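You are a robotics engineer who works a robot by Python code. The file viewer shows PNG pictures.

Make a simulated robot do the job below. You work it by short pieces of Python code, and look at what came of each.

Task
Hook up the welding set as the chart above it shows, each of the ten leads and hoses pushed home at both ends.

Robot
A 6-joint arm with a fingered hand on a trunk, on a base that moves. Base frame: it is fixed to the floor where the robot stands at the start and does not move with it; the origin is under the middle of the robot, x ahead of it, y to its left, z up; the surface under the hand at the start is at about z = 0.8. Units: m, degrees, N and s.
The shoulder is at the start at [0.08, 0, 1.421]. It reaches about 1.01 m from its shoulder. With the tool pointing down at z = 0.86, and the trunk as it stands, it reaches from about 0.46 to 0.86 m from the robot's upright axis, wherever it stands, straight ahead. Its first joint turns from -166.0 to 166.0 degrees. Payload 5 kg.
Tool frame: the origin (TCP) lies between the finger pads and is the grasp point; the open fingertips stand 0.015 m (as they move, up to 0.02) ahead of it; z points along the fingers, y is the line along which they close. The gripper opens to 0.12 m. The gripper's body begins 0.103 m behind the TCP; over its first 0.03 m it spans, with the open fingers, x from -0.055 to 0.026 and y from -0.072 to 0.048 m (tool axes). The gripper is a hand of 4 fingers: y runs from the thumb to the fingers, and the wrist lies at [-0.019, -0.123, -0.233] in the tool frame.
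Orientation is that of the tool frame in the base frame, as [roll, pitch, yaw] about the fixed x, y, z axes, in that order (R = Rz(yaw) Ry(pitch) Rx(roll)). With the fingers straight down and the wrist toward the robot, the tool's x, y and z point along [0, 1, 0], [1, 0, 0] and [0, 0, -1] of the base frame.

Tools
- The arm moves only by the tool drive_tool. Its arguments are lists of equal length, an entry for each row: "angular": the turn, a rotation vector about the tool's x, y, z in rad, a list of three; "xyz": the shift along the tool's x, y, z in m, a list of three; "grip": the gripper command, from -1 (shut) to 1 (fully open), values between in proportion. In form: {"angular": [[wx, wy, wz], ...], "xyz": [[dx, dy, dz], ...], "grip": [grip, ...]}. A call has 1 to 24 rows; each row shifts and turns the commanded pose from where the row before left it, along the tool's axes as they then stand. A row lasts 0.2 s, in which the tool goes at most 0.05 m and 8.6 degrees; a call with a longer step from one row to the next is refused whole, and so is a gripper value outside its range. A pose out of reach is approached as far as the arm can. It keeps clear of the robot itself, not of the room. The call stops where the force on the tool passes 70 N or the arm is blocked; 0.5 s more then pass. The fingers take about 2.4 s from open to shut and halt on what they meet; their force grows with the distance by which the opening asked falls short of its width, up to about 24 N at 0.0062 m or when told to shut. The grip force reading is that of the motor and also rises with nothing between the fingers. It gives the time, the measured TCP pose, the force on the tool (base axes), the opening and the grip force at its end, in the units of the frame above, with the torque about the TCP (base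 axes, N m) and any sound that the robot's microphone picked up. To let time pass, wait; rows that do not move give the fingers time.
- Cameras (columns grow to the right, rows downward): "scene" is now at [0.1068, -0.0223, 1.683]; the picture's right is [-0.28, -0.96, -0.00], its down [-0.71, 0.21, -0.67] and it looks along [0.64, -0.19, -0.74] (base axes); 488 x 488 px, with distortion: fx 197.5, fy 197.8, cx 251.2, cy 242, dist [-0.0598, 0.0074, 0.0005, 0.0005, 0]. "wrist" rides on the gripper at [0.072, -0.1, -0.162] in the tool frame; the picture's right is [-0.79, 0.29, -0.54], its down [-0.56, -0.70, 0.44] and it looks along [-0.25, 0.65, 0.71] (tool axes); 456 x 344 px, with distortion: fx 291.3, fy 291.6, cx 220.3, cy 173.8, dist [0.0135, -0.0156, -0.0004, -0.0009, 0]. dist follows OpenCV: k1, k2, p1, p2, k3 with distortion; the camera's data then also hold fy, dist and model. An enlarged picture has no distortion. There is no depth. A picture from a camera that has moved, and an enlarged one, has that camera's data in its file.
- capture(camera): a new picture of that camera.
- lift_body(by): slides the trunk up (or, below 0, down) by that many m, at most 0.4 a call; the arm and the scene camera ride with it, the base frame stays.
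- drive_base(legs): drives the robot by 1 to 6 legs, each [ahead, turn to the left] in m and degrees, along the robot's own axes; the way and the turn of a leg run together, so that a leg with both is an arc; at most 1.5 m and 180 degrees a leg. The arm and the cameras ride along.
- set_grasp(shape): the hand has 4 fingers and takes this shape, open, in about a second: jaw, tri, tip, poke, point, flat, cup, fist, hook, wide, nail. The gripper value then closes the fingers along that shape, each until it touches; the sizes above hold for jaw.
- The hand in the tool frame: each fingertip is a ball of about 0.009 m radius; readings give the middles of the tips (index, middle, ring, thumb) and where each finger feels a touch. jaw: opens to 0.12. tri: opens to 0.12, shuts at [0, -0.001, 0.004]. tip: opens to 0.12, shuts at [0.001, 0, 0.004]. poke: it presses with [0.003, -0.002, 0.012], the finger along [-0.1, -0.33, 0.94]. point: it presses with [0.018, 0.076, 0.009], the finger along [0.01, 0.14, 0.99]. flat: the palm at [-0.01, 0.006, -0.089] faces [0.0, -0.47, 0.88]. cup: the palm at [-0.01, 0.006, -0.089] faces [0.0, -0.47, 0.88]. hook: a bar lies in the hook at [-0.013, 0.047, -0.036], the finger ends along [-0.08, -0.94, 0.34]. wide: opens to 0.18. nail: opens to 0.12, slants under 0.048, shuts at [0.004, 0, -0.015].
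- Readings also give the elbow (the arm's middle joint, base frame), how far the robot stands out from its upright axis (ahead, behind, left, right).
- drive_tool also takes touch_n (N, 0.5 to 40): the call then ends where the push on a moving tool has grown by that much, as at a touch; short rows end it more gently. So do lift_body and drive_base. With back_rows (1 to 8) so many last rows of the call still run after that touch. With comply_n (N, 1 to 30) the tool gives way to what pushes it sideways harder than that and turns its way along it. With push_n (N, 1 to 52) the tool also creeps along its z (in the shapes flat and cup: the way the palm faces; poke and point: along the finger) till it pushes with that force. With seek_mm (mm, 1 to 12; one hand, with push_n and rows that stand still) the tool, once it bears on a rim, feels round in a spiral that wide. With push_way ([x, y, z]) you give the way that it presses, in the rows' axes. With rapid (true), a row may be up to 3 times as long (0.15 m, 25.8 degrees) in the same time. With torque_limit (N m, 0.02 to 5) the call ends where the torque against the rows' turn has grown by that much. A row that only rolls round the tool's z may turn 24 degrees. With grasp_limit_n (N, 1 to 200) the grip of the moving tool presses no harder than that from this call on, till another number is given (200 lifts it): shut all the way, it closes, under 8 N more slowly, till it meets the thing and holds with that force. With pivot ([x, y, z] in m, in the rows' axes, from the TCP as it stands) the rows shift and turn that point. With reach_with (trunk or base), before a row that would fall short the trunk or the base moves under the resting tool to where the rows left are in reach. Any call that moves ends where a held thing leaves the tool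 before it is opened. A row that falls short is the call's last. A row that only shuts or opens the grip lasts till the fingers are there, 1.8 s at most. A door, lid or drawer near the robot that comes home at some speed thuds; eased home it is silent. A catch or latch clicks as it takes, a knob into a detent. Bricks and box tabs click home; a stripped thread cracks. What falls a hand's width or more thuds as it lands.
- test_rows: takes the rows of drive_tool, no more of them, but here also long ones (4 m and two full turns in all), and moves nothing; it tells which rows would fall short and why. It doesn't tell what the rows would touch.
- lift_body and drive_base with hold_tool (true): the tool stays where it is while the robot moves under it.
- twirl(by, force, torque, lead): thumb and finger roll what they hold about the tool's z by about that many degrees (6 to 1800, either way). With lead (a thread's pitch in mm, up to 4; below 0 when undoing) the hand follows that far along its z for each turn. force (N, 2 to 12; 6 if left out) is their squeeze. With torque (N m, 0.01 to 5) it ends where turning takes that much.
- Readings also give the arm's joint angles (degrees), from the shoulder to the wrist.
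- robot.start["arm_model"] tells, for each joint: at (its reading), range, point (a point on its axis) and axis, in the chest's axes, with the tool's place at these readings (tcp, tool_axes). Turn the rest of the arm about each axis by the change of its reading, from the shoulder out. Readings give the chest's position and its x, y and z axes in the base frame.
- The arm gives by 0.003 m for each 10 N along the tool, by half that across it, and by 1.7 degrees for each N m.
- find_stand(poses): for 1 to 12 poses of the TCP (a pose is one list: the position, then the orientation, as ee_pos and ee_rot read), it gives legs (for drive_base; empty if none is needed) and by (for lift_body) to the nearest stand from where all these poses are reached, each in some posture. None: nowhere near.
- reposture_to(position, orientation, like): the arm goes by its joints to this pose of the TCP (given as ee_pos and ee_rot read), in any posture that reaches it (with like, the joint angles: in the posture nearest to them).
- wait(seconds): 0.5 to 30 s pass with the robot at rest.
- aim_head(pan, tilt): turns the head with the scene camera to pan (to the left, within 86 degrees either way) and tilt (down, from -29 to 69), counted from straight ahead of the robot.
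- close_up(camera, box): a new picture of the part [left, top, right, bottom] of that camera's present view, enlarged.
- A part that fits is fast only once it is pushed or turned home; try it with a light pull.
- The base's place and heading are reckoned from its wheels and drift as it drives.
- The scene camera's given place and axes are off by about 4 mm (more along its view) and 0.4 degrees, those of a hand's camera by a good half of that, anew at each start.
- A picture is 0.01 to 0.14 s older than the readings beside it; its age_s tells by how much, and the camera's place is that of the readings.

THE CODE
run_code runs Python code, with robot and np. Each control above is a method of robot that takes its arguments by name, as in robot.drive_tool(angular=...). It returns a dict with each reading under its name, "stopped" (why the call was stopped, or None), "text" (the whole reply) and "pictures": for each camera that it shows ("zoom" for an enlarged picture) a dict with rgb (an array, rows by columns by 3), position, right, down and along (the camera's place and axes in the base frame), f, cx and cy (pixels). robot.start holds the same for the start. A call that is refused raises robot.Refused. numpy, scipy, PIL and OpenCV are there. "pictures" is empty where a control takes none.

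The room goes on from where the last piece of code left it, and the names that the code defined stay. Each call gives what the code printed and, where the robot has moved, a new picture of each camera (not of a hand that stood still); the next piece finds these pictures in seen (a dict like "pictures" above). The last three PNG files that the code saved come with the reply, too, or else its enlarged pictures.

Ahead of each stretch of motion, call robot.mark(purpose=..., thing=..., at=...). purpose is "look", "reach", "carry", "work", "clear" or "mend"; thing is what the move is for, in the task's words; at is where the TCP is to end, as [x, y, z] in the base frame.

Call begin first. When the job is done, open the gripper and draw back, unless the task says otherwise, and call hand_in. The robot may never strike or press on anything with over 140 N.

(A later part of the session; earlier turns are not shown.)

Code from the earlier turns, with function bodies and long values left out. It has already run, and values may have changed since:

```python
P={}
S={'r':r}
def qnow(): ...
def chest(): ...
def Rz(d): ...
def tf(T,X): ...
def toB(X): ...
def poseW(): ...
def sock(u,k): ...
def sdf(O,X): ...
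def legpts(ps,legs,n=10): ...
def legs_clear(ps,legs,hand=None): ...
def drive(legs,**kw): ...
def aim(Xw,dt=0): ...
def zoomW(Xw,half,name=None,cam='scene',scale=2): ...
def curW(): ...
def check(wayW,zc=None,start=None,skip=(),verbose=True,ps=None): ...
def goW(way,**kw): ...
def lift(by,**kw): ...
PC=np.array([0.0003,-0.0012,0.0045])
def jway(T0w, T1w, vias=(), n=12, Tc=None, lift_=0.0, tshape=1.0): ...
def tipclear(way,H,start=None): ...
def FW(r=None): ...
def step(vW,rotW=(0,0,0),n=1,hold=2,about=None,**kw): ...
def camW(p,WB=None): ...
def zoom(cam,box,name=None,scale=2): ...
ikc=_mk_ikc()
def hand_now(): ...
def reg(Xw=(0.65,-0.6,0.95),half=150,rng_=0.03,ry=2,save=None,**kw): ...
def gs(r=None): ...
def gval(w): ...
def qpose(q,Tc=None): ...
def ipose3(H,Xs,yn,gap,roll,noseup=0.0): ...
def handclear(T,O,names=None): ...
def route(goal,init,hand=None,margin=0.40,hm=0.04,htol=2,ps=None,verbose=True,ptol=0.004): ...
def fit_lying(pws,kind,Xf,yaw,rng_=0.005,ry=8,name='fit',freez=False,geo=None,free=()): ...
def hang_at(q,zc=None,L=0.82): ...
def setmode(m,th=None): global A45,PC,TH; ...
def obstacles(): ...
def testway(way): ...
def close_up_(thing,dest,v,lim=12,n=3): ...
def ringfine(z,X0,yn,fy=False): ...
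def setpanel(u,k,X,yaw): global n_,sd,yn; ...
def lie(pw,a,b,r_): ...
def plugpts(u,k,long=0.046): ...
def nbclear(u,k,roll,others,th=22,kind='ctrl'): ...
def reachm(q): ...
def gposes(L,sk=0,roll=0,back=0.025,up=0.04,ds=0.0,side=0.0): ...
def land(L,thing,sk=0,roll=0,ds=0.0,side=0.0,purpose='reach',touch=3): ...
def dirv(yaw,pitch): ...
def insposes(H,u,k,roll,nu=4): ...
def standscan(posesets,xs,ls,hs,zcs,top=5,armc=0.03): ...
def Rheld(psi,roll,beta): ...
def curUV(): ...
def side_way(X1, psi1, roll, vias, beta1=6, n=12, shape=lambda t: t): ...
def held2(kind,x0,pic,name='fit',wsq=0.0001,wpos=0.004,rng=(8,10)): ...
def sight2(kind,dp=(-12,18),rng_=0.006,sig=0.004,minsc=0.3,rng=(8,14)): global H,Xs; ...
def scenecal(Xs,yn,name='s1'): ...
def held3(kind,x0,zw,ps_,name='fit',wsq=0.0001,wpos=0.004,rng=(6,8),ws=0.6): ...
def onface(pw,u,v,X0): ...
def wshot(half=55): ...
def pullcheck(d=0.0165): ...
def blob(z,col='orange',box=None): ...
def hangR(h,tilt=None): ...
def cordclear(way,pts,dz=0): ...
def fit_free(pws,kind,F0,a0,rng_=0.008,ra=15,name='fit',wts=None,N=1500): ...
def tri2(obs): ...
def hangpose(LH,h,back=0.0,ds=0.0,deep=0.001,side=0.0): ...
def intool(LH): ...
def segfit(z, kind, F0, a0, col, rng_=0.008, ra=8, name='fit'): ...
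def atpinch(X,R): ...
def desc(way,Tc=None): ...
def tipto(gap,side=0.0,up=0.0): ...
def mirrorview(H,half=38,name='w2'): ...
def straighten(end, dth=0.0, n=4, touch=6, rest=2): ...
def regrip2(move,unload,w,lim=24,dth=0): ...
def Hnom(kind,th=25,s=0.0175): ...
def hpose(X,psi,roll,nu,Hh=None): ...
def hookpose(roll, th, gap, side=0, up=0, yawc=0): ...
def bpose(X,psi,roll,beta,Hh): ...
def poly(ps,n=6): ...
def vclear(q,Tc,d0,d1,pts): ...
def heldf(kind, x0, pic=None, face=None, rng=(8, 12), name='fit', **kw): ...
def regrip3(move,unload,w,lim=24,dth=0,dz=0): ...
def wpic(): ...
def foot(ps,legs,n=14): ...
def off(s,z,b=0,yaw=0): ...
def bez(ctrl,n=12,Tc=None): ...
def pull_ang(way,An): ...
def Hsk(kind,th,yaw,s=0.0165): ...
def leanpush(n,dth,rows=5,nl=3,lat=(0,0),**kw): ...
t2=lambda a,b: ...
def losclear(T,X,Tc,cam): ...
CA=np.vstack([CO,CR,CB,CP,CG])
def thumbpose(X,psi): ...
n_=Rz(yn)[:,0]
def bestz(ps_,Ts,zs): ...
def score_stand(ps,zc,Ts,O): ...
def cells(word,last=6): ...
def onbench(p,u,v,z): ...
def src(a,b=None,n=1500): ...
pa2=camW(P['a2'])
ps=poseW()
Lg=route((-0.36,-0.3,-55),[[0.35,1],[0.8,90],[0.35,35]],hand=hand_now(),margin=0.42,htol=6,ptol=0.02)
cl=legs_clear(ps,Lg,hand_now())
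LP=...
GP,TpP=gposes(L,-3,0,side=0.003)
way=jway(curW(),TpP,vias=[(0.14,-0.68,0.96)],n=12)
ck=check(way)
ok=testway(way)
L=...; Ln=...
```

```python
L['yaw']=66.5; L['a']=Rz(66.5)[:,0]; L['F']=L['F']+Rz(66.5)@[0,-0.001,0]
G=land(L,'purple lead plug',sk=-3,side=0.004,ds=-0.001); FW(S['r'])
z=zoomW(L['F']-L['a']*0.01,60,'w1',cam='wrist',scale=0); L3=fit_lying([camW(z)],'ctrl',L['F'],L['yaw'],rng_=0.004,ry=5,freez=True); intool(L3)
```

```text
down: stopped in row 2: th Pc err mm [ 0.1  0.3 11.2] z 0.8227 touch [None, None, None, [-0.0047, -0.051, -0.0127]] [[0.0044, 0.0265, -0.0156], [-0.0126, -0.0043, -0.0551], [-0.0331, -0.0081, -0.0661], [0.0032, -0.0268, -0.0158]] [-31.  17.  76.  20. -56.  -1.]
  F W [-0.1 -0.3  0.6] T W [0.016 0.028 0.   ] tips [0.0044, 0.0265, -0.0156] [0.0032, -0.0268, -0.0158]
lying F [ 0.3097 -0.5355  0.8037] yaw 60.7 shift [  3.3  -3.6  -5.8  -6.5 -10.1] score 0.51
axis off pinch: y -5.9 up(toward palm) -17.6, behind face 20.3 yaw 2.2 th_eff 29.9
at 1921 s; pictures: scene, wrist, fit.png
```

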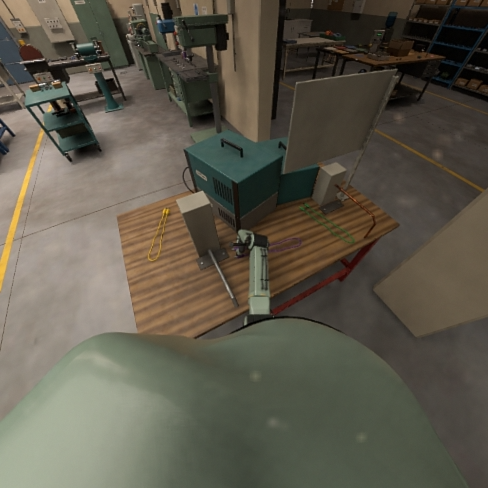

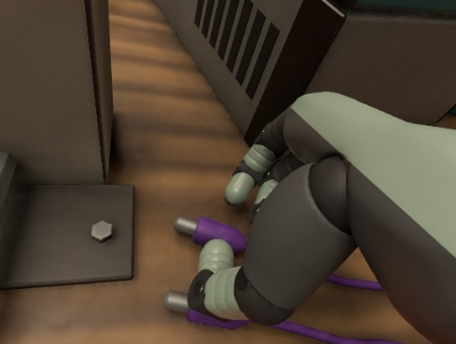

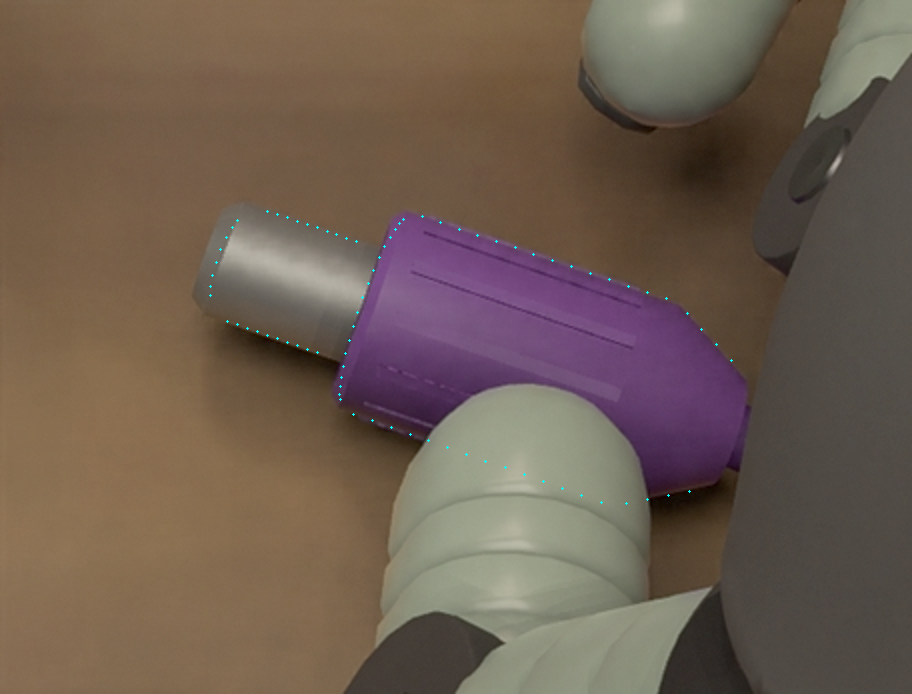

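```python
Tw=curW(); rt=Rz(66.5)@[0,-1,0]; fw=Rz(66.5)[:,0]; way=[]
for dr,dz,df in ((0.008,0.0005,0),(0.013,-0.002,0.0005),(0.018,-0.006,0.001),(0.022,-0.009,0.0015)):
    T=Tw.copy(); T[:3,3]+=rt*dr+fw*df+[0,0,dz]; way.append(T)
hc=handclear(way[-1],obstacles()); print(hc)
if hc.get('ps',1)>0.007:
    robot.mark(purpose='work',thing='purple plug, drawn aside from its twin',at=toB(way[-1][:3,3]).tolist())
    r=goW(way,vmax=0.008,wmax=5,quiet=True,touch_n=5); print(r['stopped'],tf(curW(),PC),r.get('touch')); FW()
    r=robot.drive_tool(angular=[[0,0,0]]*2,xyz=[(curW()[:3,:3].T@[0,0,-0.004]).tolist()]*2,grip=[S['grip']]*2,touch_n=3); S['r']=r; print(r['stopped'],tf(curW(),PC),r.get('touch'))
    z=zoomW(tf(curW(),PC)+fw*0.01,60,'w1',cam='wrist',scale=0); L3=fit_lying([camW(z)],'ctrl',L['F']+rt*0.017,63,rng_=0.008,ry=8); intool(L3)
```

```text
{'table': 0.006, 'ps': 0.008}
stopped in row 5: the force on the tool changed by as much as was asked; the commanded pose now lies on the row's line, as far along as the tool got [ 0.3183 -0.5546  0.8218] [[-0.0027, 0.0665, -0.0496], None, None, None]
  F W [-0.   2.3  0.8] T W [-0.073 -0.039  0.1  ] tips [0.0029, 0.0253, -0.0147] [0.0013, -0.0269, -0.0161]
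None [ 0.3163 -0.5546  0.812 ] None
lying F [ 0.3218 -0.5372  0.8102] yaw 64.4 shift [-0.2  1.5  1.4] score 0.53
axis off pinch: y -8.8 up(toward palm) -2.2, behind face 18.0 yaw -1.4 th_eff 19.8
at 1923 s; pictures: scene, wrist, fit.png
```

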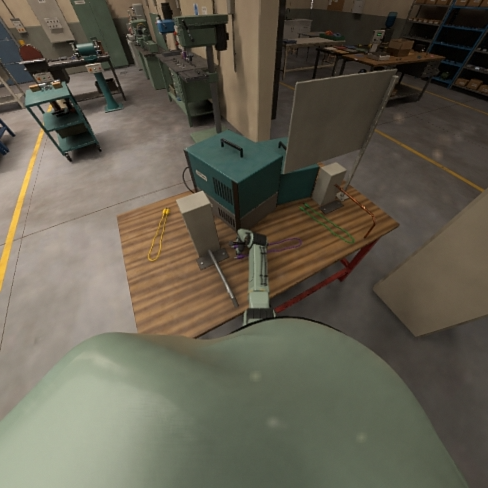

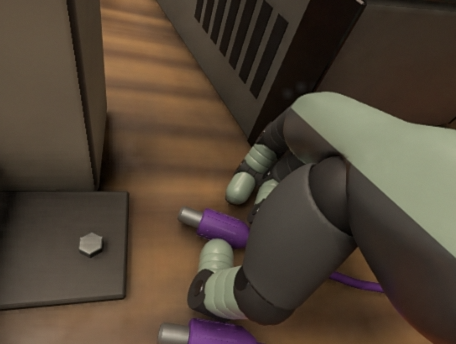

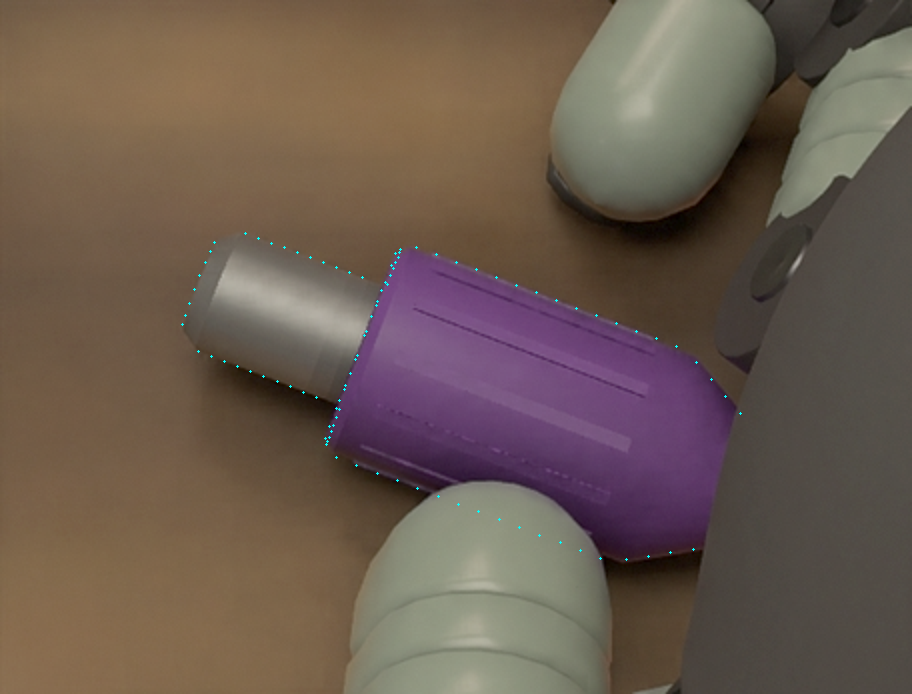

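```python
r=step(-rt*0.002,n=1,hold=0)
r=close_up_('purple lead',[0.1,-0.55,1.5],[-0.012,0.004,0.03],lim=13,n=1); FW(r)
H=held2('ctrl',np.array([0,0,18,-2,0.]),zoom('wrist',[150,150,310,270]),rng=(10,12)); q0=qnow(); print(q0.round(0))
for qe in ([-25,58,128,-8,-70,102],[-25,58,128,8,-60,0],[-20,58,128,10,-70,20]):
    desc([qpose(qe)])
```

```text
None 1923.9 TCP W [ 0.3175 -0.5526  0.7946] {}
  F W [ 0.4  0.2 -0.1] T W [-0.007 -0.007 -0.03 ] tips [0.0035, 0.0258, -0.0159] [0.0031, -0.0264, -0.0162]
None 1926.3 Pc [ 0.3177 -0.5539  0.81  ] [[0.006, 0.0144, -0.0152], [-0.0108, -0.0026, -0.0692], [-0.0337, -0.0053, -0.0782], [0.0026, -0.0191, -0.017]] [[0.0051, 0.0087, -0.0164], None, None, [0.0033, -0.0106, -0.0168]]
  F W [-0.6  0.4  3.2] T W [-0.036 -0.019  0.01 ] tips [0.006, 0.0144, -0.0152] [0.0026, -0.0191, -0.017]
  grip 1926.3 0.0141 13.2 [0.006, 0.0144, -0.0152] [0.0026, -0.0191, -0.017] ([0.0051, 0.0087, -0.0164], [0.0033, -0.0106, -0.0168])
None
  grip 1927.6 0.0136 13.4 [0.0049, 0.0134, -0.0147] [0.0026, -0.0191, -0.017] ([0.0049, 0.0079, -0.0154], [0.0037, -0.0103, -0.0173])
  F W [ 0.4  0.4 -1.3] T W [-0.001 -0.014 -0.02 ] tips [0.0049, 0.0134, -0.0147] [0.0026, -0.0191, -0.017]
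held2 [-0.2 -2.1 16.4 -2.1 -2.9] score 0.59 tip [ 0.0324 -0.0026 -0.0022] next [(0.59, -2, -3), (0.59, -2, -3), (0.59, -2, -3), (0.58, -5, 2), (0.58, -5, 2)]
[-31.  17.  78.  20. -59.   0.]
  pinch [ 0.19 -0.67  1.71] nose yaw 119 up 80 U up 5 [-25, 58, 128, -8, -70, 102]
  pinch [ 0.23 -0.63  1.7 ] nose yaw 40 up -3 U up -1 [-25, 58, 128, 8, -60, 0]
  pinch [ 0.22 -0.66  1.66] nose yaw 47 up 10 U up -15 [-20, 58, 128, 10, -70, 20]
at 1928 s; pictures: scene, wrist, fit.png
```

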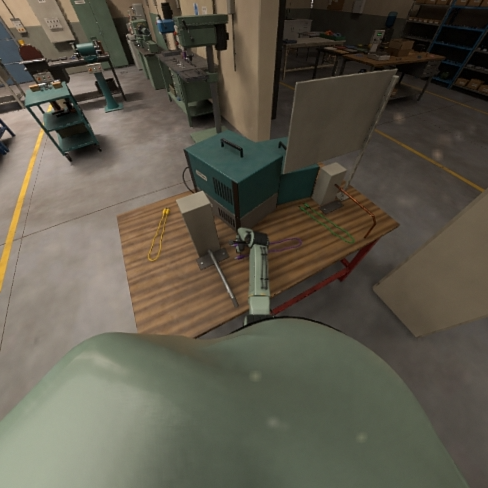

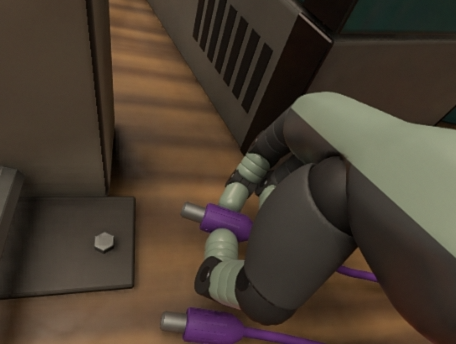

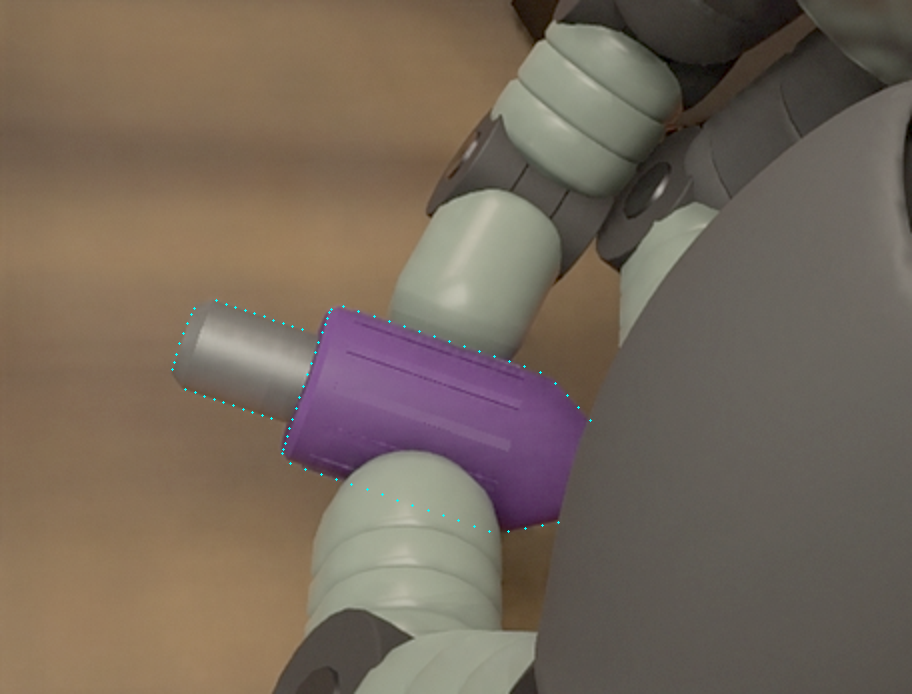

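```python
qe=np.array([-20,57,129,-8,-70,102.])
way=bez([q0,[-33,10,112,18,-78,30],[-28,22,134,4,-88,80],[-22,45,133,-6,-80,100],qe],14); desc(way[::2]); ck=check(way); tipclear(way,H); pull_ang(way,np.array([0.23,-0.7,0.8])); ok=testway(way)
if ck and ck[0]>1.5 and ck[1]>0.012 and ok and check(way[2:],start=way[1])[1]>0.03:
    robot.mark(purpose='carry',thing='purple lead',at=toB(way[-1][:3,3]).tolist())
    r=goW(way,vmax=0.042,wmax=8,quiet=True); print(r['stopped'],r['time_s']); gs()
    H=held2('ctrl',H['x'],zoom('wrist',[150,150,310,270]),rng=(12,16)); z=zoomW((0.17,-0.68,1.1),90,'a1')
```

```text
pinch [ 0.3  -0.54  0.89] nose yaw 60 up 1 U up -89 [-31, 16, 88, 19, -64, 9]
  pinch [ 0.31 -0.55  1.01] nose yaw 47 up 11 U up -79 [-31, 16, 104, 15, -73, 29]
  pinch [ 0.31 -0.59  1.14] nose yaw 32 up 24 U up -66 [-30, 20, 116, 11, -78, 50]
  pinch [ 0.29 -0.63  1.28] nose yaw 19 up 41 U up -49 [-27, 27, 124, 5, -81, 69]
  pinch [ 0.26 -0.68  1.42] nose yaw 9 up 59 U up -31 [-25, 35, 129, 0, -80, 84]
  pinch [ 0.22 -0.7   1.55] nose yaw 9 up 76 U up -14 [-23, 45, 131, -4, -77, 95]
  pinch [ 0.17 -0.71  1.66] nose yaw 83 up 84 U up 0 [-21, 53, 130, -7, -73, 101]
joint margin 4 [-22.  46. 131.  -5. -77.  96.] clear 0.030 ('ps', 'idxPIP') max step 4 end q [-20.  57. 129.  -8. -70. 102.]
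tip clear 0.041 table 0 / 95
0.20 26 | 0.23 35 | 0.27 42 | 0.31 45 | 0.37 46 | 0.43 44 | 0.49 40 | 0.55 34 | 0.62 28 | 0.69 21 | 0.75 15 | 0.81 10 | 0.86 8 | 0.91 9 | 
every row is in reach
joint margin 4 [-22.  46. 131.  -5. -77.  96.] clear 0.035 ('ps', 'idxPIP') max step 3 end q [-20.  57. 129.  -8. -70. 102.]
None 1932.8
  grip 1932.8 0.0131 12.9 [0.0049, 0.0134, -0.0147] [0.0041, -0.0189, -0.0168] ([0.0068, 0.0076, -0.0151], [0.0042, -0.0108, -0.0169])
held2 [ 0.2 -2.4 16.1  3.2 -2.1] score 0.72 tip [ 0.0334  0.0003 -0.0021] next [(0.72, 3, -2), (0.7, -3, 7), (0.7, -3, 7), (0.7, -1, 3), (0.7, 0, 3)]
at 1935 s; pictures: scene, wrist, fit.png, a1.png
```

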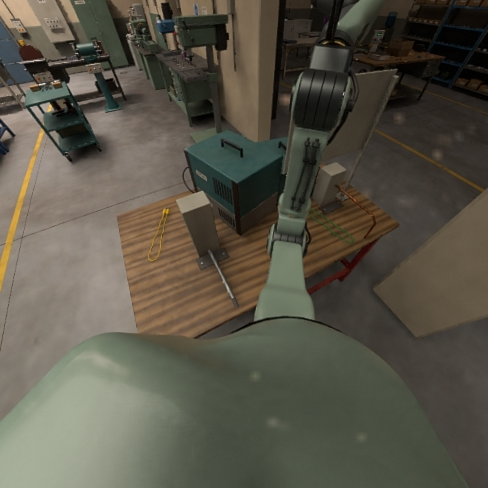

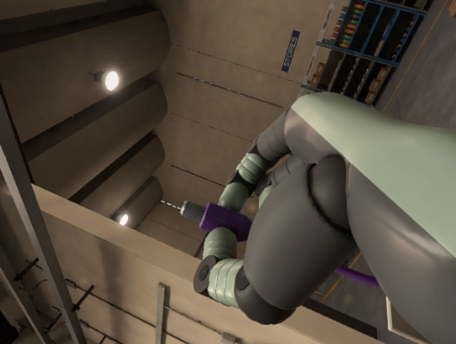

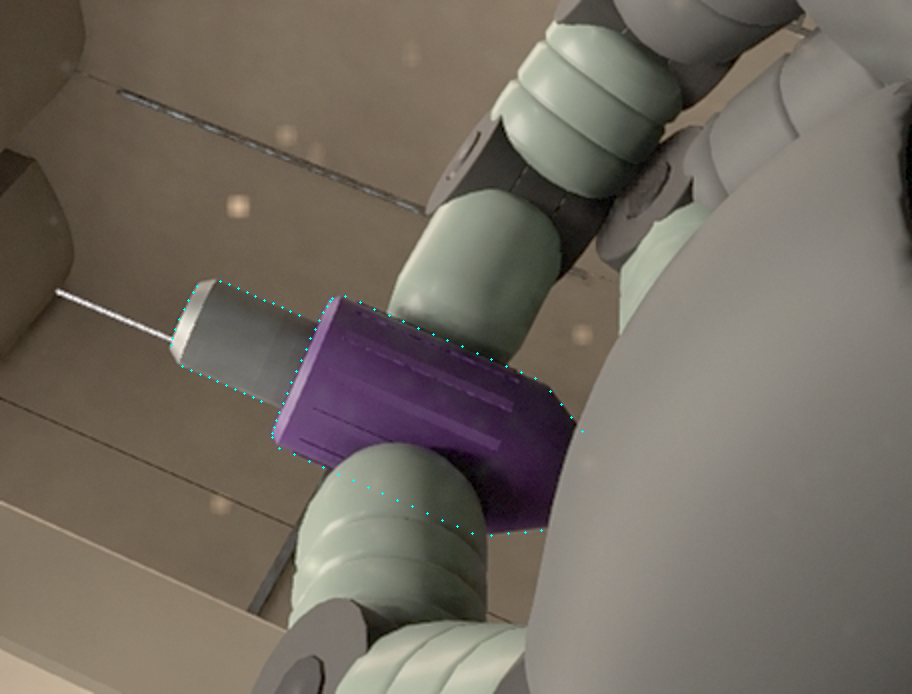

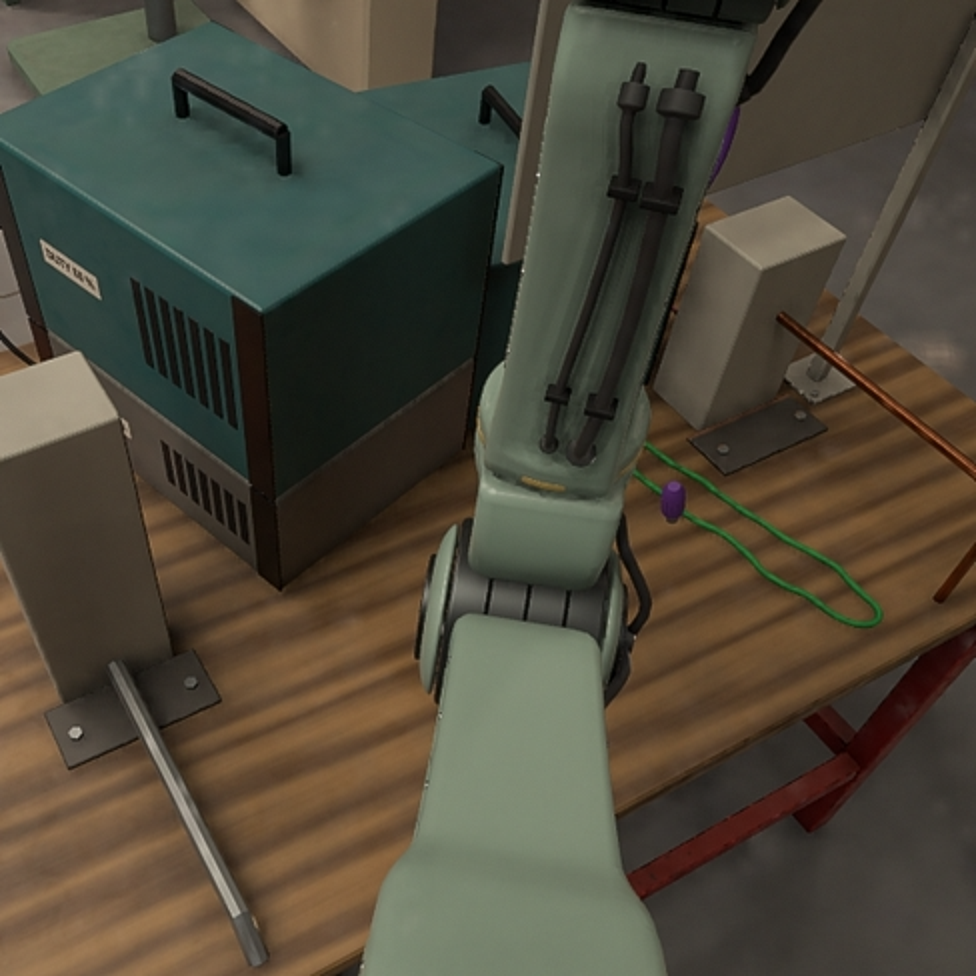

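```python
ps=poseW(); Lg=[[-0.2,30],[0,90-ps[2]-30],[0.14,0],[0.8,-90],[0.72,0]]; print(legpts(ps,Lg,1)); cl=legs_clear(ps,Lg,hang_at(qnow(),L=0.75)); print(cl)
Xs=sock('ps','SENSE'); yn=16.5
if cl[0]>0.32 and cl[1]>0.05:
    robot.mark(purpose='carry',thing='purple lead to power source SENSE',at=toB(Xs+n_*0.03).tolist())
    r=drive(Lg); gs(); aim((0.6,-0.5,0.9)); reg((0.55,-0.55,0.9),half=120,rng_=0.08,ry=4)
    H=held2('ctrl',H['x'],zoom('wrist',[150,150,310,270]),rng=(10,14))
LHp=dict(F=np.array([0.95,-0.46,0.42]),a=np.array([0,0,-1.]),kind='ctrl'); Hh=Hsk('ctrl',20,-3,0.016)
for ro in (0,30,60,72): print(ro,nbclear('ps','SENSE',ro,[('ps','MINUS'),('ps','COOLER'),('ps','FEEDER')],th=20),handclear(ipose3(Hh,Xs,yn,-0.015,ro,0),obstacles()))
for ps_ in [(1.4,0.0,-117),(1.41,-0.11,-117),(1.35,0.0,-120),(1.38,-0.08,-135),(1.45,-0.2,-135)]:
    print(ps_,[(ro,bestz(ps_,insposes(Hh,'ps','SENSE',ro,0),(1.36,1.43,1.5,1.55))) for ro in (30,60)])
    print('    ',[(h,bestz(ps_,[hangpose(LHp,h,0.1),hangpose(LHp,h)],(0.8,0.87,0.95))) for h in (-171,-150)])
```

```text
[[ -0.4687  -0.1313 -29.4869]
 [ -0.4687  -0.1313  90.    ]
 [ -0.4687   0.0087  90.    ]
 [  0.0406   0.518    0.    ]
 [  0.7606   0.518    0.    ]]
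(np.float64(0.33640299383463285), np.float64(0.06950530783468037))
stopped: None | time_s: 1953.4 | ee_pos: [2.4736, 0.643, 1.7076] | force: [0.7, 0.3, -1.4] | robot x, y, heading: [1.8631, 0.893, -39.8]
  W [0.7408 0.5721 2.2131]
  grip 1953.4 0.0123 12.5 [0.0047, 0.0131, -0.0146] [0.004, -0.0174, -0.017] ([0.0052, 0.0076, -0.0152], [0.004, -0.0116, -0.0178])
register [-0.0032  0.0086  1.0612] score 0.637
  at [0.736  0.58   3.2743]
held2 [-0.1 -2.4 15.8  0.3 -3.9] score 0.74 tip [ 0.0319 -0.0017 -0.0014] next [(0.74, 1, -5), (0.74, 1, -5), (0.74, 1, -5), (0.74, 1, -5), (0.74, 1, -5)]
0 {} {'ps': 0.007}
30 {} {'ps': 0.007}
60 {} {'ps': 0.007, 'plug ps MINUS': 0.03}
72 {'MINUS': [26, 37]} {'ps': 0.007, 'plug ps MINUS': 0.024}
(1.4, 0.0, -117) [(30, (19, 1.55, [20, 45, 56, -14, -91, 128])), (60, (29, 1.55, [30, 36, 67, 15, -83, 124]))]
     [(-171, (12, 0.95, [18, -6, 102, 8, -22, -86])), (-150, (24, 0.95, [32, -3, 99, 60, -43, -141]))]
(1.41, -0.11, -117) [(30, (15, 1.55, [29, 34, 75, -13, -98, 118])), (60, (22, 1.55, [40, 30, 79, 18, -91, 117]))]
     [(-171, (10, 0.95, [36, -14, 109, 44, -29, -124])), (-150, (16, 0.95, [50, -8, 103, 68, -59, -151]))]
(1.35, 0.0, -120) [(30, (14, 1.55, [14, 38, 68, -15, -98, 130])), (60, (26, 1.55, [24, 29, 79, 14, -88, 129]))]
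     [(-171, (12, 0.95, [8, -11, 106, -12, -22, -66])), (-150, (19, 0.95, [23, -9, 105, 56, -38, -136]))]
(1.38, -0.08, -135) [(30, (12, 1.55, [4, 32, 78, -14, -101, 124])), (60, (22, 1.55, [16, 26, 85, 16, -92, 123]))]
     [(-171, (9, 0.95, [4, -16, 111, 19, -21, -97])), (-150, (17, 0.95, [21, -13, 108, 64, -49, -146]))]
(1.45, -0.2, -135) [(30, (14, 1.55, [18, 31, 81, -12, -99, 111])), (60, (19, 1.55, [30, 29, 80, 20, -94, 110]))]
     [(-171, (16, 0.95, [34, -15, 109, 60, -42, -141])), (-150, (11, 0.95, [45, -6, 102, 71, -71, -156]))]
at 1959 s; pictures: scene, wrist, fit.png
```

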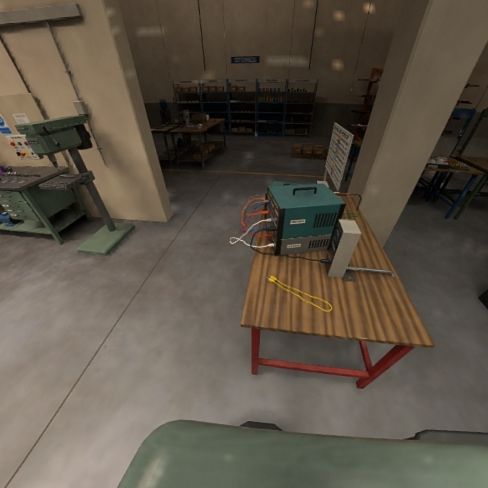

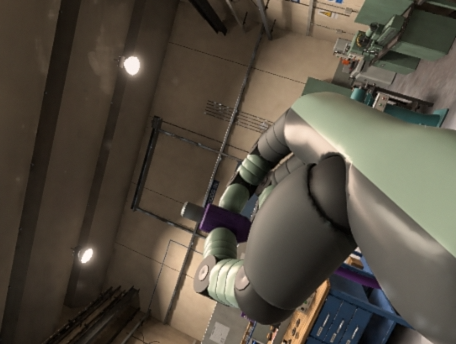

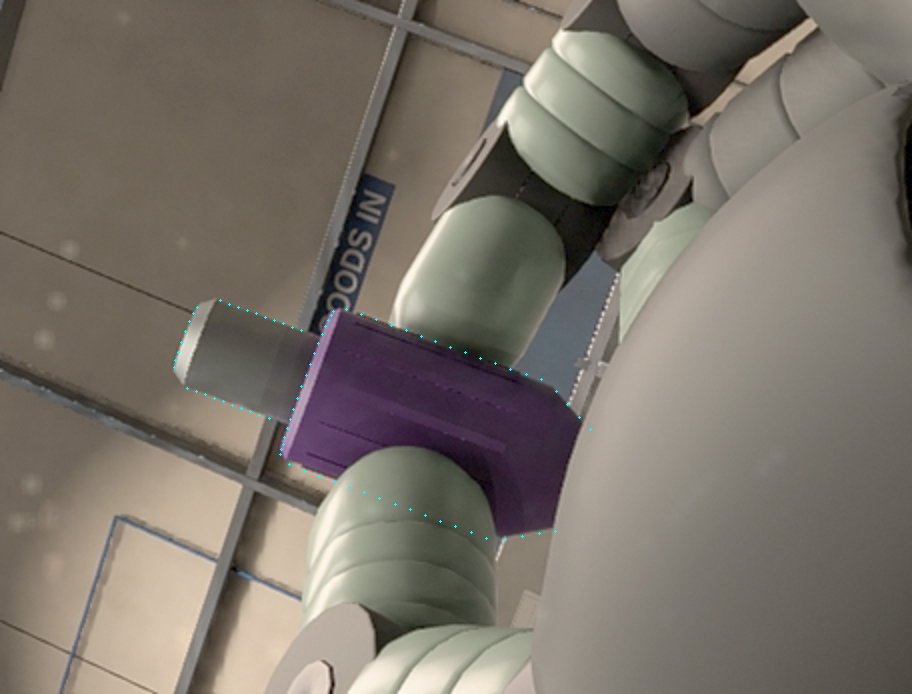

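```python
ps=poseW(); Lg=route((1.40,-0.01,-118),[[0.85,-70],[0.14,-50]],margin=0.42,htol=2)
r=drive(Lg); gs(); lift(1.52-S['r']['chest position'][2]); aim((0.8,-0.55,0.95))
reg((0.65,-0.6,0.95),half=110,rng_=0.08,ry=4,save='reg'); z=zoomW((0.92,-0.55,0.9),45,'a3',scale=2); pa3=camW(z)
S['roll']=70; Tg=ipose3(Hh,Xs,yn,0.04,70,0); Tc=S['WB']@chest(); qg=ikc(np.linalg.inv(Tc)@Tg); q0=qnow(); print(q0.round(0),qg.round(0))
way=bez([q0,[-16,32,133,0,-80,104],[14,6,108,22,-92,115],qg],14); desc(way); ck=check(way); ok=testway(way)
```

```text
[[0.841, -71.1], [0.173, -48.2]] end [   1.397   -0.009 -116.026] floor/hand clear [0.497 1.   ]
stopped: None | time_s: 1969.0 | ee_pos: [1.4186, -0.3981, 1.7082] | force: [-0.3, 0.4, -0.6] | robot x, y, heading: [1.9463, 0.0048, -160.5]
  W [   1.4034   -0.0119 -117.4257]
  grip 1969.0 0.0123 12.9 [0.0047, 0.0131, -0.0146] [0.0024, -0.019, -0.0172] ([0.0065, 0.0082, -0.0146], [0.0044, -0.0115, -0.0178])
stopped: None | time_s: 1970.9 | ee_pos: [1.4194, -0.3991, 1.8075] | chest position: [1.9463, 0.0061, 1.5194]
register [ 0.0103 -0.0154  0.3313] score 0.683
  at [   1.4132   -0.0269 -117.0944]
[-20.  57. 129.  -8. -70. 102.] [ 35.  27.  85.  26. -90. 125.]
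  pinch [ 1.29 -0.69  1.74] nose yaw -21 up 88 U up -1 [-19, 51, 130, -6, -72, 103]
  pinch [ 1.28 -0.71  1.68] nose yaw -94 up 82 U up -7 [-17, 46, 129, -4, -74, 103]
  pinch [ 1.25 -0.73  1.61] nose yaw -103 up 74 U up -13 [-14, 41, 128, -1, -77, 104]
  pinch [ 1.22 -0.74  1.53] nose yaw -108 up 65 U up -18 [-11, 36, 126, 2, -79, 106]
  pinch [ 1.19 -0.74  1.46] nose yaw -113 up 56 U up -23 [-7, 32, 124, 5, -81, 107]
  pinch [ 1.16 -0.73  1.38] nose yaw -117 up 46 U up -26 [-3, 28, 121, 8, -83, 109]
  pinch [ 1.12 -0.71  1.31] nose yaw -122 up 37 U up -28 [1, 25, 117, 11, -85, 110]
  pinch [ 1.09 -0.69  1.24] nose yaw -127 up 29 U up -29 [6, 22, 113, 13, -86, 112]
  pinch [ 1.05 -0.66  1.19] nose yaw -132 up 20 U up -28 [11, 20, 109, 16, -87, 114]
  pinch [ 1.02 -0.63  1.14] nose yaw -138 up 13 U up -27 [16, 19, 104, 19, -89, 116]
  pinch [ 0.98 -0.6   1.1 ] nose yaw -143 up 7 U up -25 [21, 19, 100, 21, -89, 118]
  pinch [ 0.94 -0.57  1.08] nose yaw -149 up 1 U up -23 [26, 21, 95, 23, -90, 121]
  pinch [ 0.9  -0.54  1.07] nose yaw -155 up -2 U up -21 [30, 23, 90, 25, -90, 123]
  pinch [ 0.85 -0.51  1.08] nose yaw -161 up -4 U up -20 [35, 27, 85, 26, -90, 125]
joint margin 5 [-19.  53. 130.  -6. -72. 102.] clear 0.032 ('plug ps MINUS', 'idx') max step 2 end q [ 35.  27.  85.  26. -90. 125.]
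every row is in reach
at 1976 s; pictures: scene, wrist, reg.png, a3.png
```

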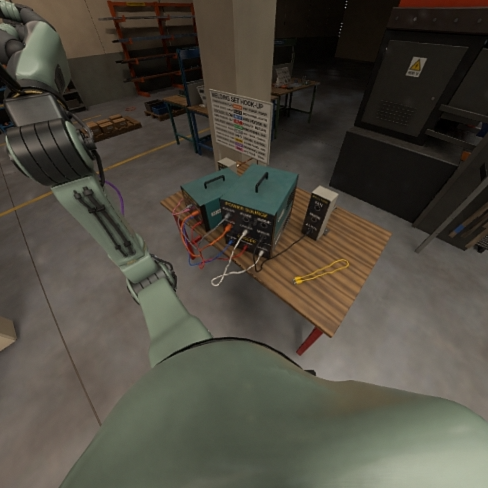

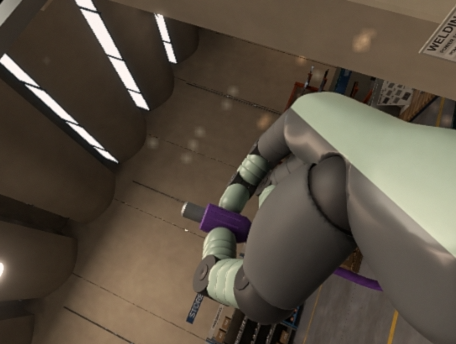

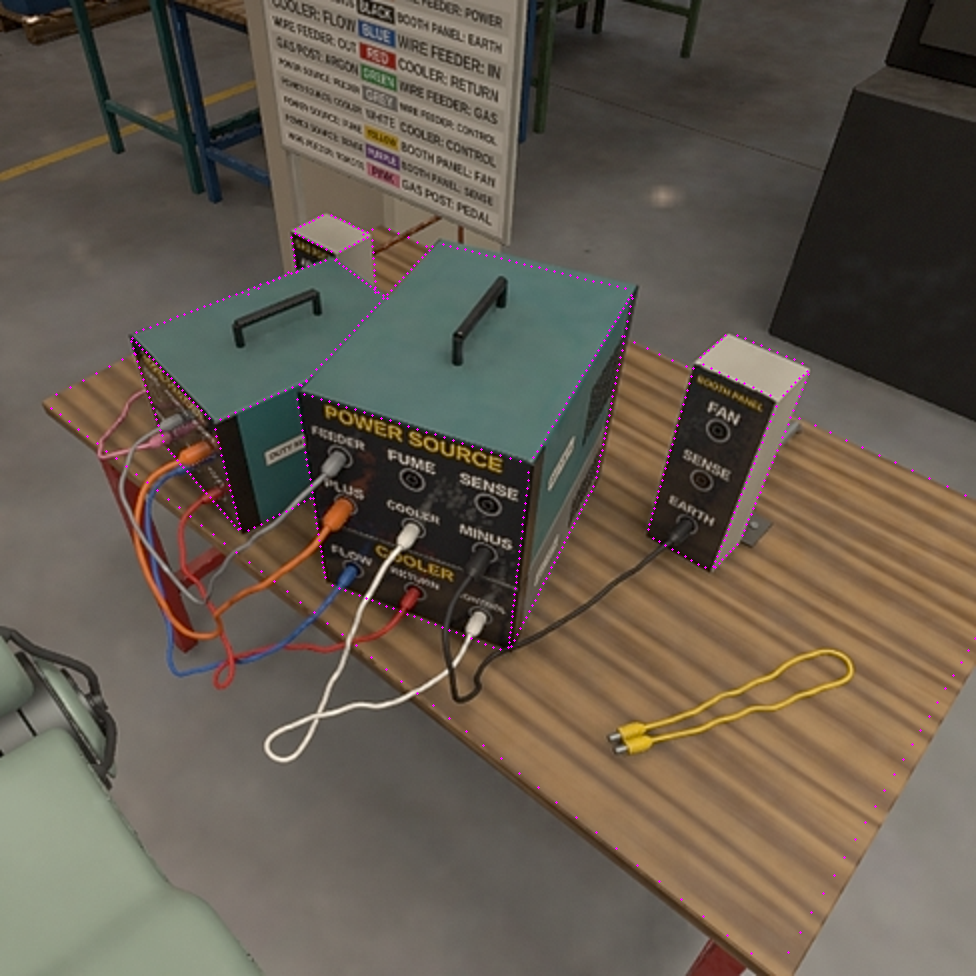

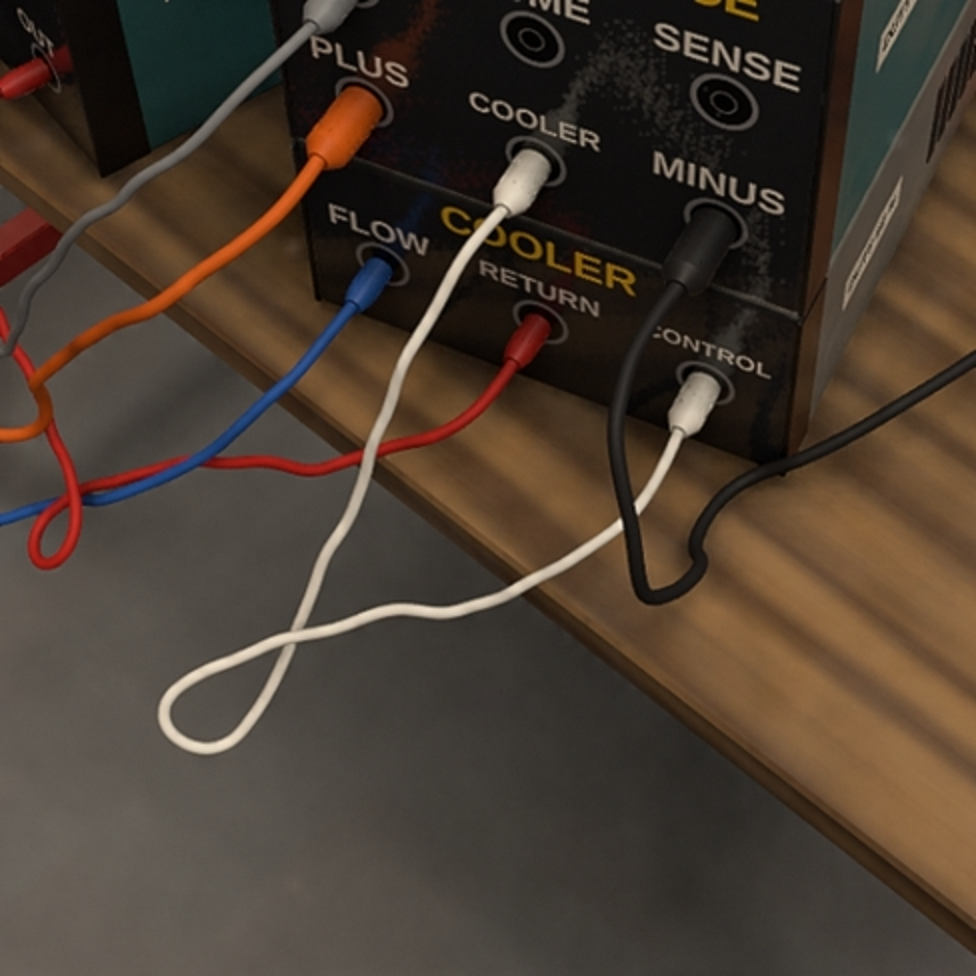

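```python
print(poseW(),qnow().round(0)); gs()
Wt=tri2([(pa2,(10/2,555/2)),(pa3,(172/2,735/2))]); Wx=tri2([(pa2,(137/2,535/2)),(pa3,(293/2,637/2))]); Bt=tri2([(pa2,(255/2,640/2)),(pa3,(645/2,595/2))]); print('white tip',Wt,'cross',Wx,'black',Bt)
CW=poly([(0.85,-0.615,0.988),(0.92,-0.61,0.96),(0.98,-0.62,0.89),Wx,Wt,Wx+[0,0.005,0.01],(0.96,-0.54,0.83),(0.88,-0.51,0.84),(0.82,-0.518,0.858)])
CK=poly([(0.82,-0.518,0.99),(0.89,-0.5,0.97),(0.93,-0.475,0.92),Bt,(0.88,-0.44,0.83),(0.78,-0.44,0.825),(0.6,-0.41,0.84),(0.48,-0.405,0.868)])
def hangline(T,Hh,L=0.72):
    a=T[:3,:3]@Hh['a']; p=tf(T,PC); hz=np.r_[-a[:2],0]; top=p+hz*0.13-[0,0,0.1]; return np.array([top-[0,0,s] for s in np.linspace(0,L-0.14,16)])
for ctrl in ([q0,[-4,40,133,0,-78,104],[24,-2,122,22,-92,115],qg],[q0,[2,40,133,0,-76,104],[28,-4,122,22,-90,115],qg]):
    way=bez(ctrl,14); ck=check(way); ok=testway(way)
    print([(tf(T,PC).round(2).tolist(),round(float(np.linalg.norm(hangline(T,H)[:,None]-CW[None],axis=2).min()),2)) for T in way])
```

```text
[   1.4132   -0.0269 -117.0944] [-20.  57. 129.  -8. -70. 102.]
  grip 1972.7 0.0124 12.9 [0.0047, 0.0131, -0.0146] [0.0041, -0.0185, -0.0168] ([0.0053, 0.0078, -0.0146], [0.0041, -0.0119, -0.0173])
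white tip [ 1.0942 -0.6186  0.7934] cross [ 1.0225 -0.5994  0.8201] black [ 0.9143 -0.4529  0.8919]
joint margin 5 [-15.  51. 130.  -5. -73. 103.] clear 0.032 ('plug ps MINUS', 'idx') max step 3 end q [ 35.  27.  85.  26. -90. 125.]
every row is in reach
[([1.27, -0.68, 1.76], 0.34), ([1.23, -0.69, 1.71], 0.28), ([1.19, -0.7, 1.64], 0.21), ([1.15, -0.7, 1.58], 0.14), ([1.11, -0.7, 1.5], 0.06), ([1.08, -0.68, 1.43], 0.03), ([1.04, -0.66, 1.35], 0.03), ([1.01, -0.63, 1.28], 0.06), ([0.99, -0.61, 1.22], 0.08), ([0.97, -0.58, 1.17], 0.1), ([0.95, -0.55, 1.12], 0.1), ([0.92, -0.53, 1.09], 0.1), ([0.89, -0.52, 1.07], 0.09), ([0.85, -0.51, 1.08], 0.07)]
joint margin 5 [-12.  50. 130.  -5. -73. 103.] clear 0.032 ('plug ps MINUS', 'idx') max step 4 end q [ 35.  27.  85.  26. -90. 125.]
every row is in reach
[([1.26, -0.68, 1.76], 0.34), ([1.21, -0.68, 1.71], 0.27), ([1.16, -0.69, 1.65], 0.2), ([1.12, -0.69, 1.58], 0.12), ([1.08, -0.68, 1.5], 0.03), ([1.04, -0.66, 1.43], 0.02), ([1.01, -0.64, 1.35], 0.04), ([0.98, -0.61, 1.28], 0.07), ([0.96, -0.58, 1.22], 0.09), ([0.95, -0.56, 1.16], 0.1), ([0.93, -0.53, 1.12], 0.11), ([0.91, -0.52, 1.09], 0.1), ([0.88, -0.51, 1.07], 0.09), ([0.85, -0.51, 1.08], 0.07)]
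at 1979 s; pictures: scene, wrist
```

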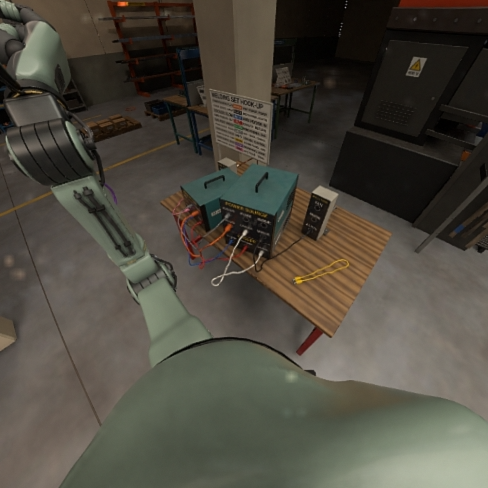

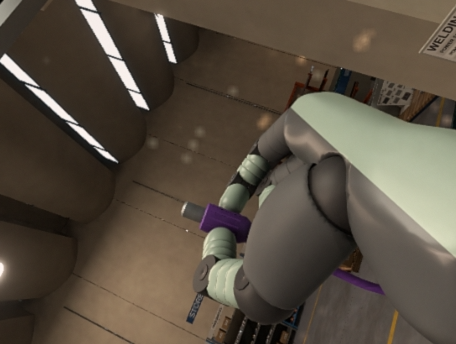

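```python
best=None
for ctrl in ([q0,[22,56,131,-4,-72,104],[30,4,124,20,-88,113],qg],[q0,[26,60,131,-4,-72,104],[30,2,124,20,-88,113],qg],[q0,[18,58,131,-4,-72,104],[30,30,130,8,-80,108],[28,4,116,22,-90,116],qg]):
    way=bez(ctrl,16); ck=check(way); dW=[float(np.linalg.norm(hangline(T,H)[:,None]-CW[None],axis=2).min()) for T in way]; dT=min(float(sdf({'t':obstacles()['table']},hangline(T,H)).min()) for T in way)
    print(round(min(dW),3),round(dT,3),[tf(T,PC).round(2).tolist() for T in way[1::2]])
    if ck and ck[0]>3 and ck[1]>0.02 and dT>0.04 and (best is None or min(dW[:-2])>best[0]): best=(min(dW[:-2]),way)
if best and best[0]>0.06 and testway(best[1]):
    robot.mark(purpose='carry',thing='purple lead to power source SENSE',at=toB(ipose3(H,Xs,yn,-0.015,70,0)[:3,3]).tolist())
    r=goW(best[1],vmax=0.04,wmax=7,quiet=True); print(r['stopped'],r['time_s']); gs()
    sight2('ctrl',rng_=0.008,rng=(12,14)); print('  off model',(Rz(-yn)@(Xs-sock('ps','SENSE'))*1000).round(1)); Xs1=Xs.copy()
    z=zoomW(Xs+n_*0.06-[0,0,0.1],45,'a1',scale=2)
```

```text
joint margin 5 [ -9.  55. 130.  -6. -71. 103.] clear 0.032 ('plug ps MINUS', 'idx') max step 5 end q [ 35.  27.  85.  26. -90. 125.]
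0.011 0.067 [[1.17, -0.65, 1.78], [1.06, -0.63, 1.7], [0.97, -0.61, 1.59], [0.91, -0.59, 1.46], [0.88, -0.56, 1.33], [0.88, -0.53, 1.21], [0.87, -0.52, 1.12], [0.85, -0.51, 1.08]]
joint margin 5 [ -9.  56. 130.  -6. -71. 103.] clear 0.032 ('plug ps MINUS', 'idx') max step 6 end q [ 35.  27.  85.  26. -90. 125.]
0.007 0.056 [[1.16, -0.64, 1.79], [1.04, -0.62, 1.72], [0.95, -0.6, 1.61], [0.9, -0.57, 1.47], [0.87, -0.55, 1.33], [0.87, -0.53, 1.2], [0.87, -0.51, 1.11], [0.85, -0.51, 1.08]]
joint margin 5 [ -7.  56. 130.  -6. -71. 103.] clear 0.032 ('plug ps MINUS', 'idx') max step 5 end q [ 35.  27.  85.  26. -90. 125.]
0.021 0.06 [[1.15, -0.63, 1.78], [1.03, -0.6, 1.71], [0.95, -0.58, 1.6], [0.9, -0.56, 1.46], [0.89, -0.54, 1.32], [0.89, -0.53, 1.19], [0.89, -0.52, 1.1], [0.85, -0.51, 1.08]]
at 1979 s; pictures: none, as the robot has not moved
```

```python
best=None
for ctrl in ([q0,[-24,20,134,0,-84,104],[-10,-16,126,18,-92,110],[34,0,114,24,-92,120],qg],[q0,[-26,14,134,0,-86,104],[-14,-20,126,18,-94,110],[36,-2,116,24,-92,120],qg],[q0,[-22,24,134,0,-84,104],[-4,-14,128,18,-92,110],[34,2,114,24,-92,120],qg]):
    way=bez(ctrl,18); ck=check(way); dW=[float(np.linalg.norm(hangline(T,H)[:,None]-CW[None],axis=2).min()) for T in way]; dT=min(float(sdf({'t':obstacles()['table']},hangline(T,H)).min()) for T in way); cc=cordclear(way,np.vstack([CA,CW,CK]))
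    print(round(min(dW[:-2]),3),round(dT,3),cc,[tf(T,PC).round(2).tolist() for T in way[1::2]])
    if ck and ck[0]>2 and ck[1]>0.02 and dT>0.04 and cc>0.015 and (best is None or min(dW[:-2])>best[0]): best=(min(dW[:-2]),way)
if best and best[0]>0.06 and testway(best[1]):
    robot.mark(purpose='carry',thing='purple lead to power source SENSE',at=toB(ipose3(H,Xs,yn,-0.015,70,0)[:3,3]).tolist())
    r=goW(best[1],vmax=0.04,wmax=7,quiet=True); print(r['stopped'],r['time_s']); gs()
    sight2('ctrl',rng_=0.008,rng=(12,14)); print('  off model',(Rz(-yn)@(Xs-sock('ps','SENSE'))*1000).round(1)); Xs1=Xs.copy()
    z=zoomW(Xs+n_*0.06-[0,0,0.1],45,'a1',scale=2)
```

```text
joint margin 4 [-20.  37. 131.  -3. -77. 104.] clear 0.032 ('plug ps MINUS', 'idx') max step 3 end q [ 35.  27.  85.  26. -90. 125.]
0.125 0.068 0.036 [[1.31, -0.72, 1.62], [1.31, -0.73, 1.44], [1.28, -0.69, 1.28], [1.23, -0.64, 1.17], [1.18, -0.59, 1.09], [1.11, -0.55, 1.05], [1.02, -0.52, 1.03], [0.93, -0.5, 1.04], [0.85, -0.51, 1.08]]
joint margin 4 [-21.  35. 131.  -3. -78. 104.] clear 0.032 ('plug ps MINUS', 'idx') max step 3 end q [ 35.  27.  85.  26. -90. 125.]
0.132 0.068 0.035 [[1.32, -0.73, 1.59], [1.32, -0.72, 1.4], [1.3, -0.67, 1.24], [1.26, -0.62, 1.13], [1.2, -0.57, 1.07], [1.13, -0.53, 1.03], [1.04, -0.51, 1.02], [0.93, -0.5, 1.04], [0.85, -0.51, 1.08]]
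joint margin 4 [-19.  38. 131.  -3. -77. 104.] clear 0.032 ('plug ps MINUS', 'idx') max step 3 end q [ 35.  27.  85.  26. -90. 125.]
0.119 0.068 0.04 [[1.3, -0.72, 1.64], [1.28, -0.73, 1.46], [1.25, -0.69, 1.31], [1.2, -0.64, 1.2], [1.15, -0.59, 1.12], [1.08, -0.55, 1.07], [1.01, -0.52, 1.05], [0.92, -0.5, 1.05], [0.85, -0.51, 1.08]]
every row is in reach
None 1989.1
  grip 1989.1 0.0111 13.1 [0.0047, 0.0137, -0.0143] [0.0026, -0.0182, -0.0172] ([0.0046, 0.0082, -0.0139], [0.004, -0.0111, -0.0165])
ring [ 0.7758 -0.5306  1.0737] shift (out,side,up) mm [-0.6  3.2 -2.1] score 0.98
ringfine [ 0.7759 -0.5304  1.0743] shift (out,side,up) [0.1 0.1 0.6] yaw 16.6 n 91 rms 0.10
held2 [-0.5 -1.8 15.3 -0.1  0.3] score 0.63 tip [ 0.0322 -0.002  -0.0033] next [(0.6, 6, -8), (0.6, 6, -8), (0.6, 6, -8), (0.6, 6, -8), (0.6, 6, -8)]
  th_eff 20
tip gap/side/up mm [40.3 -4.5  2.1] axis side/up deg [ 1.1 -2.8]
  off model [-0.4  3.3 -1.5]
at 1992 s; pictures: scene, wrist, fit.png, a1.png
```

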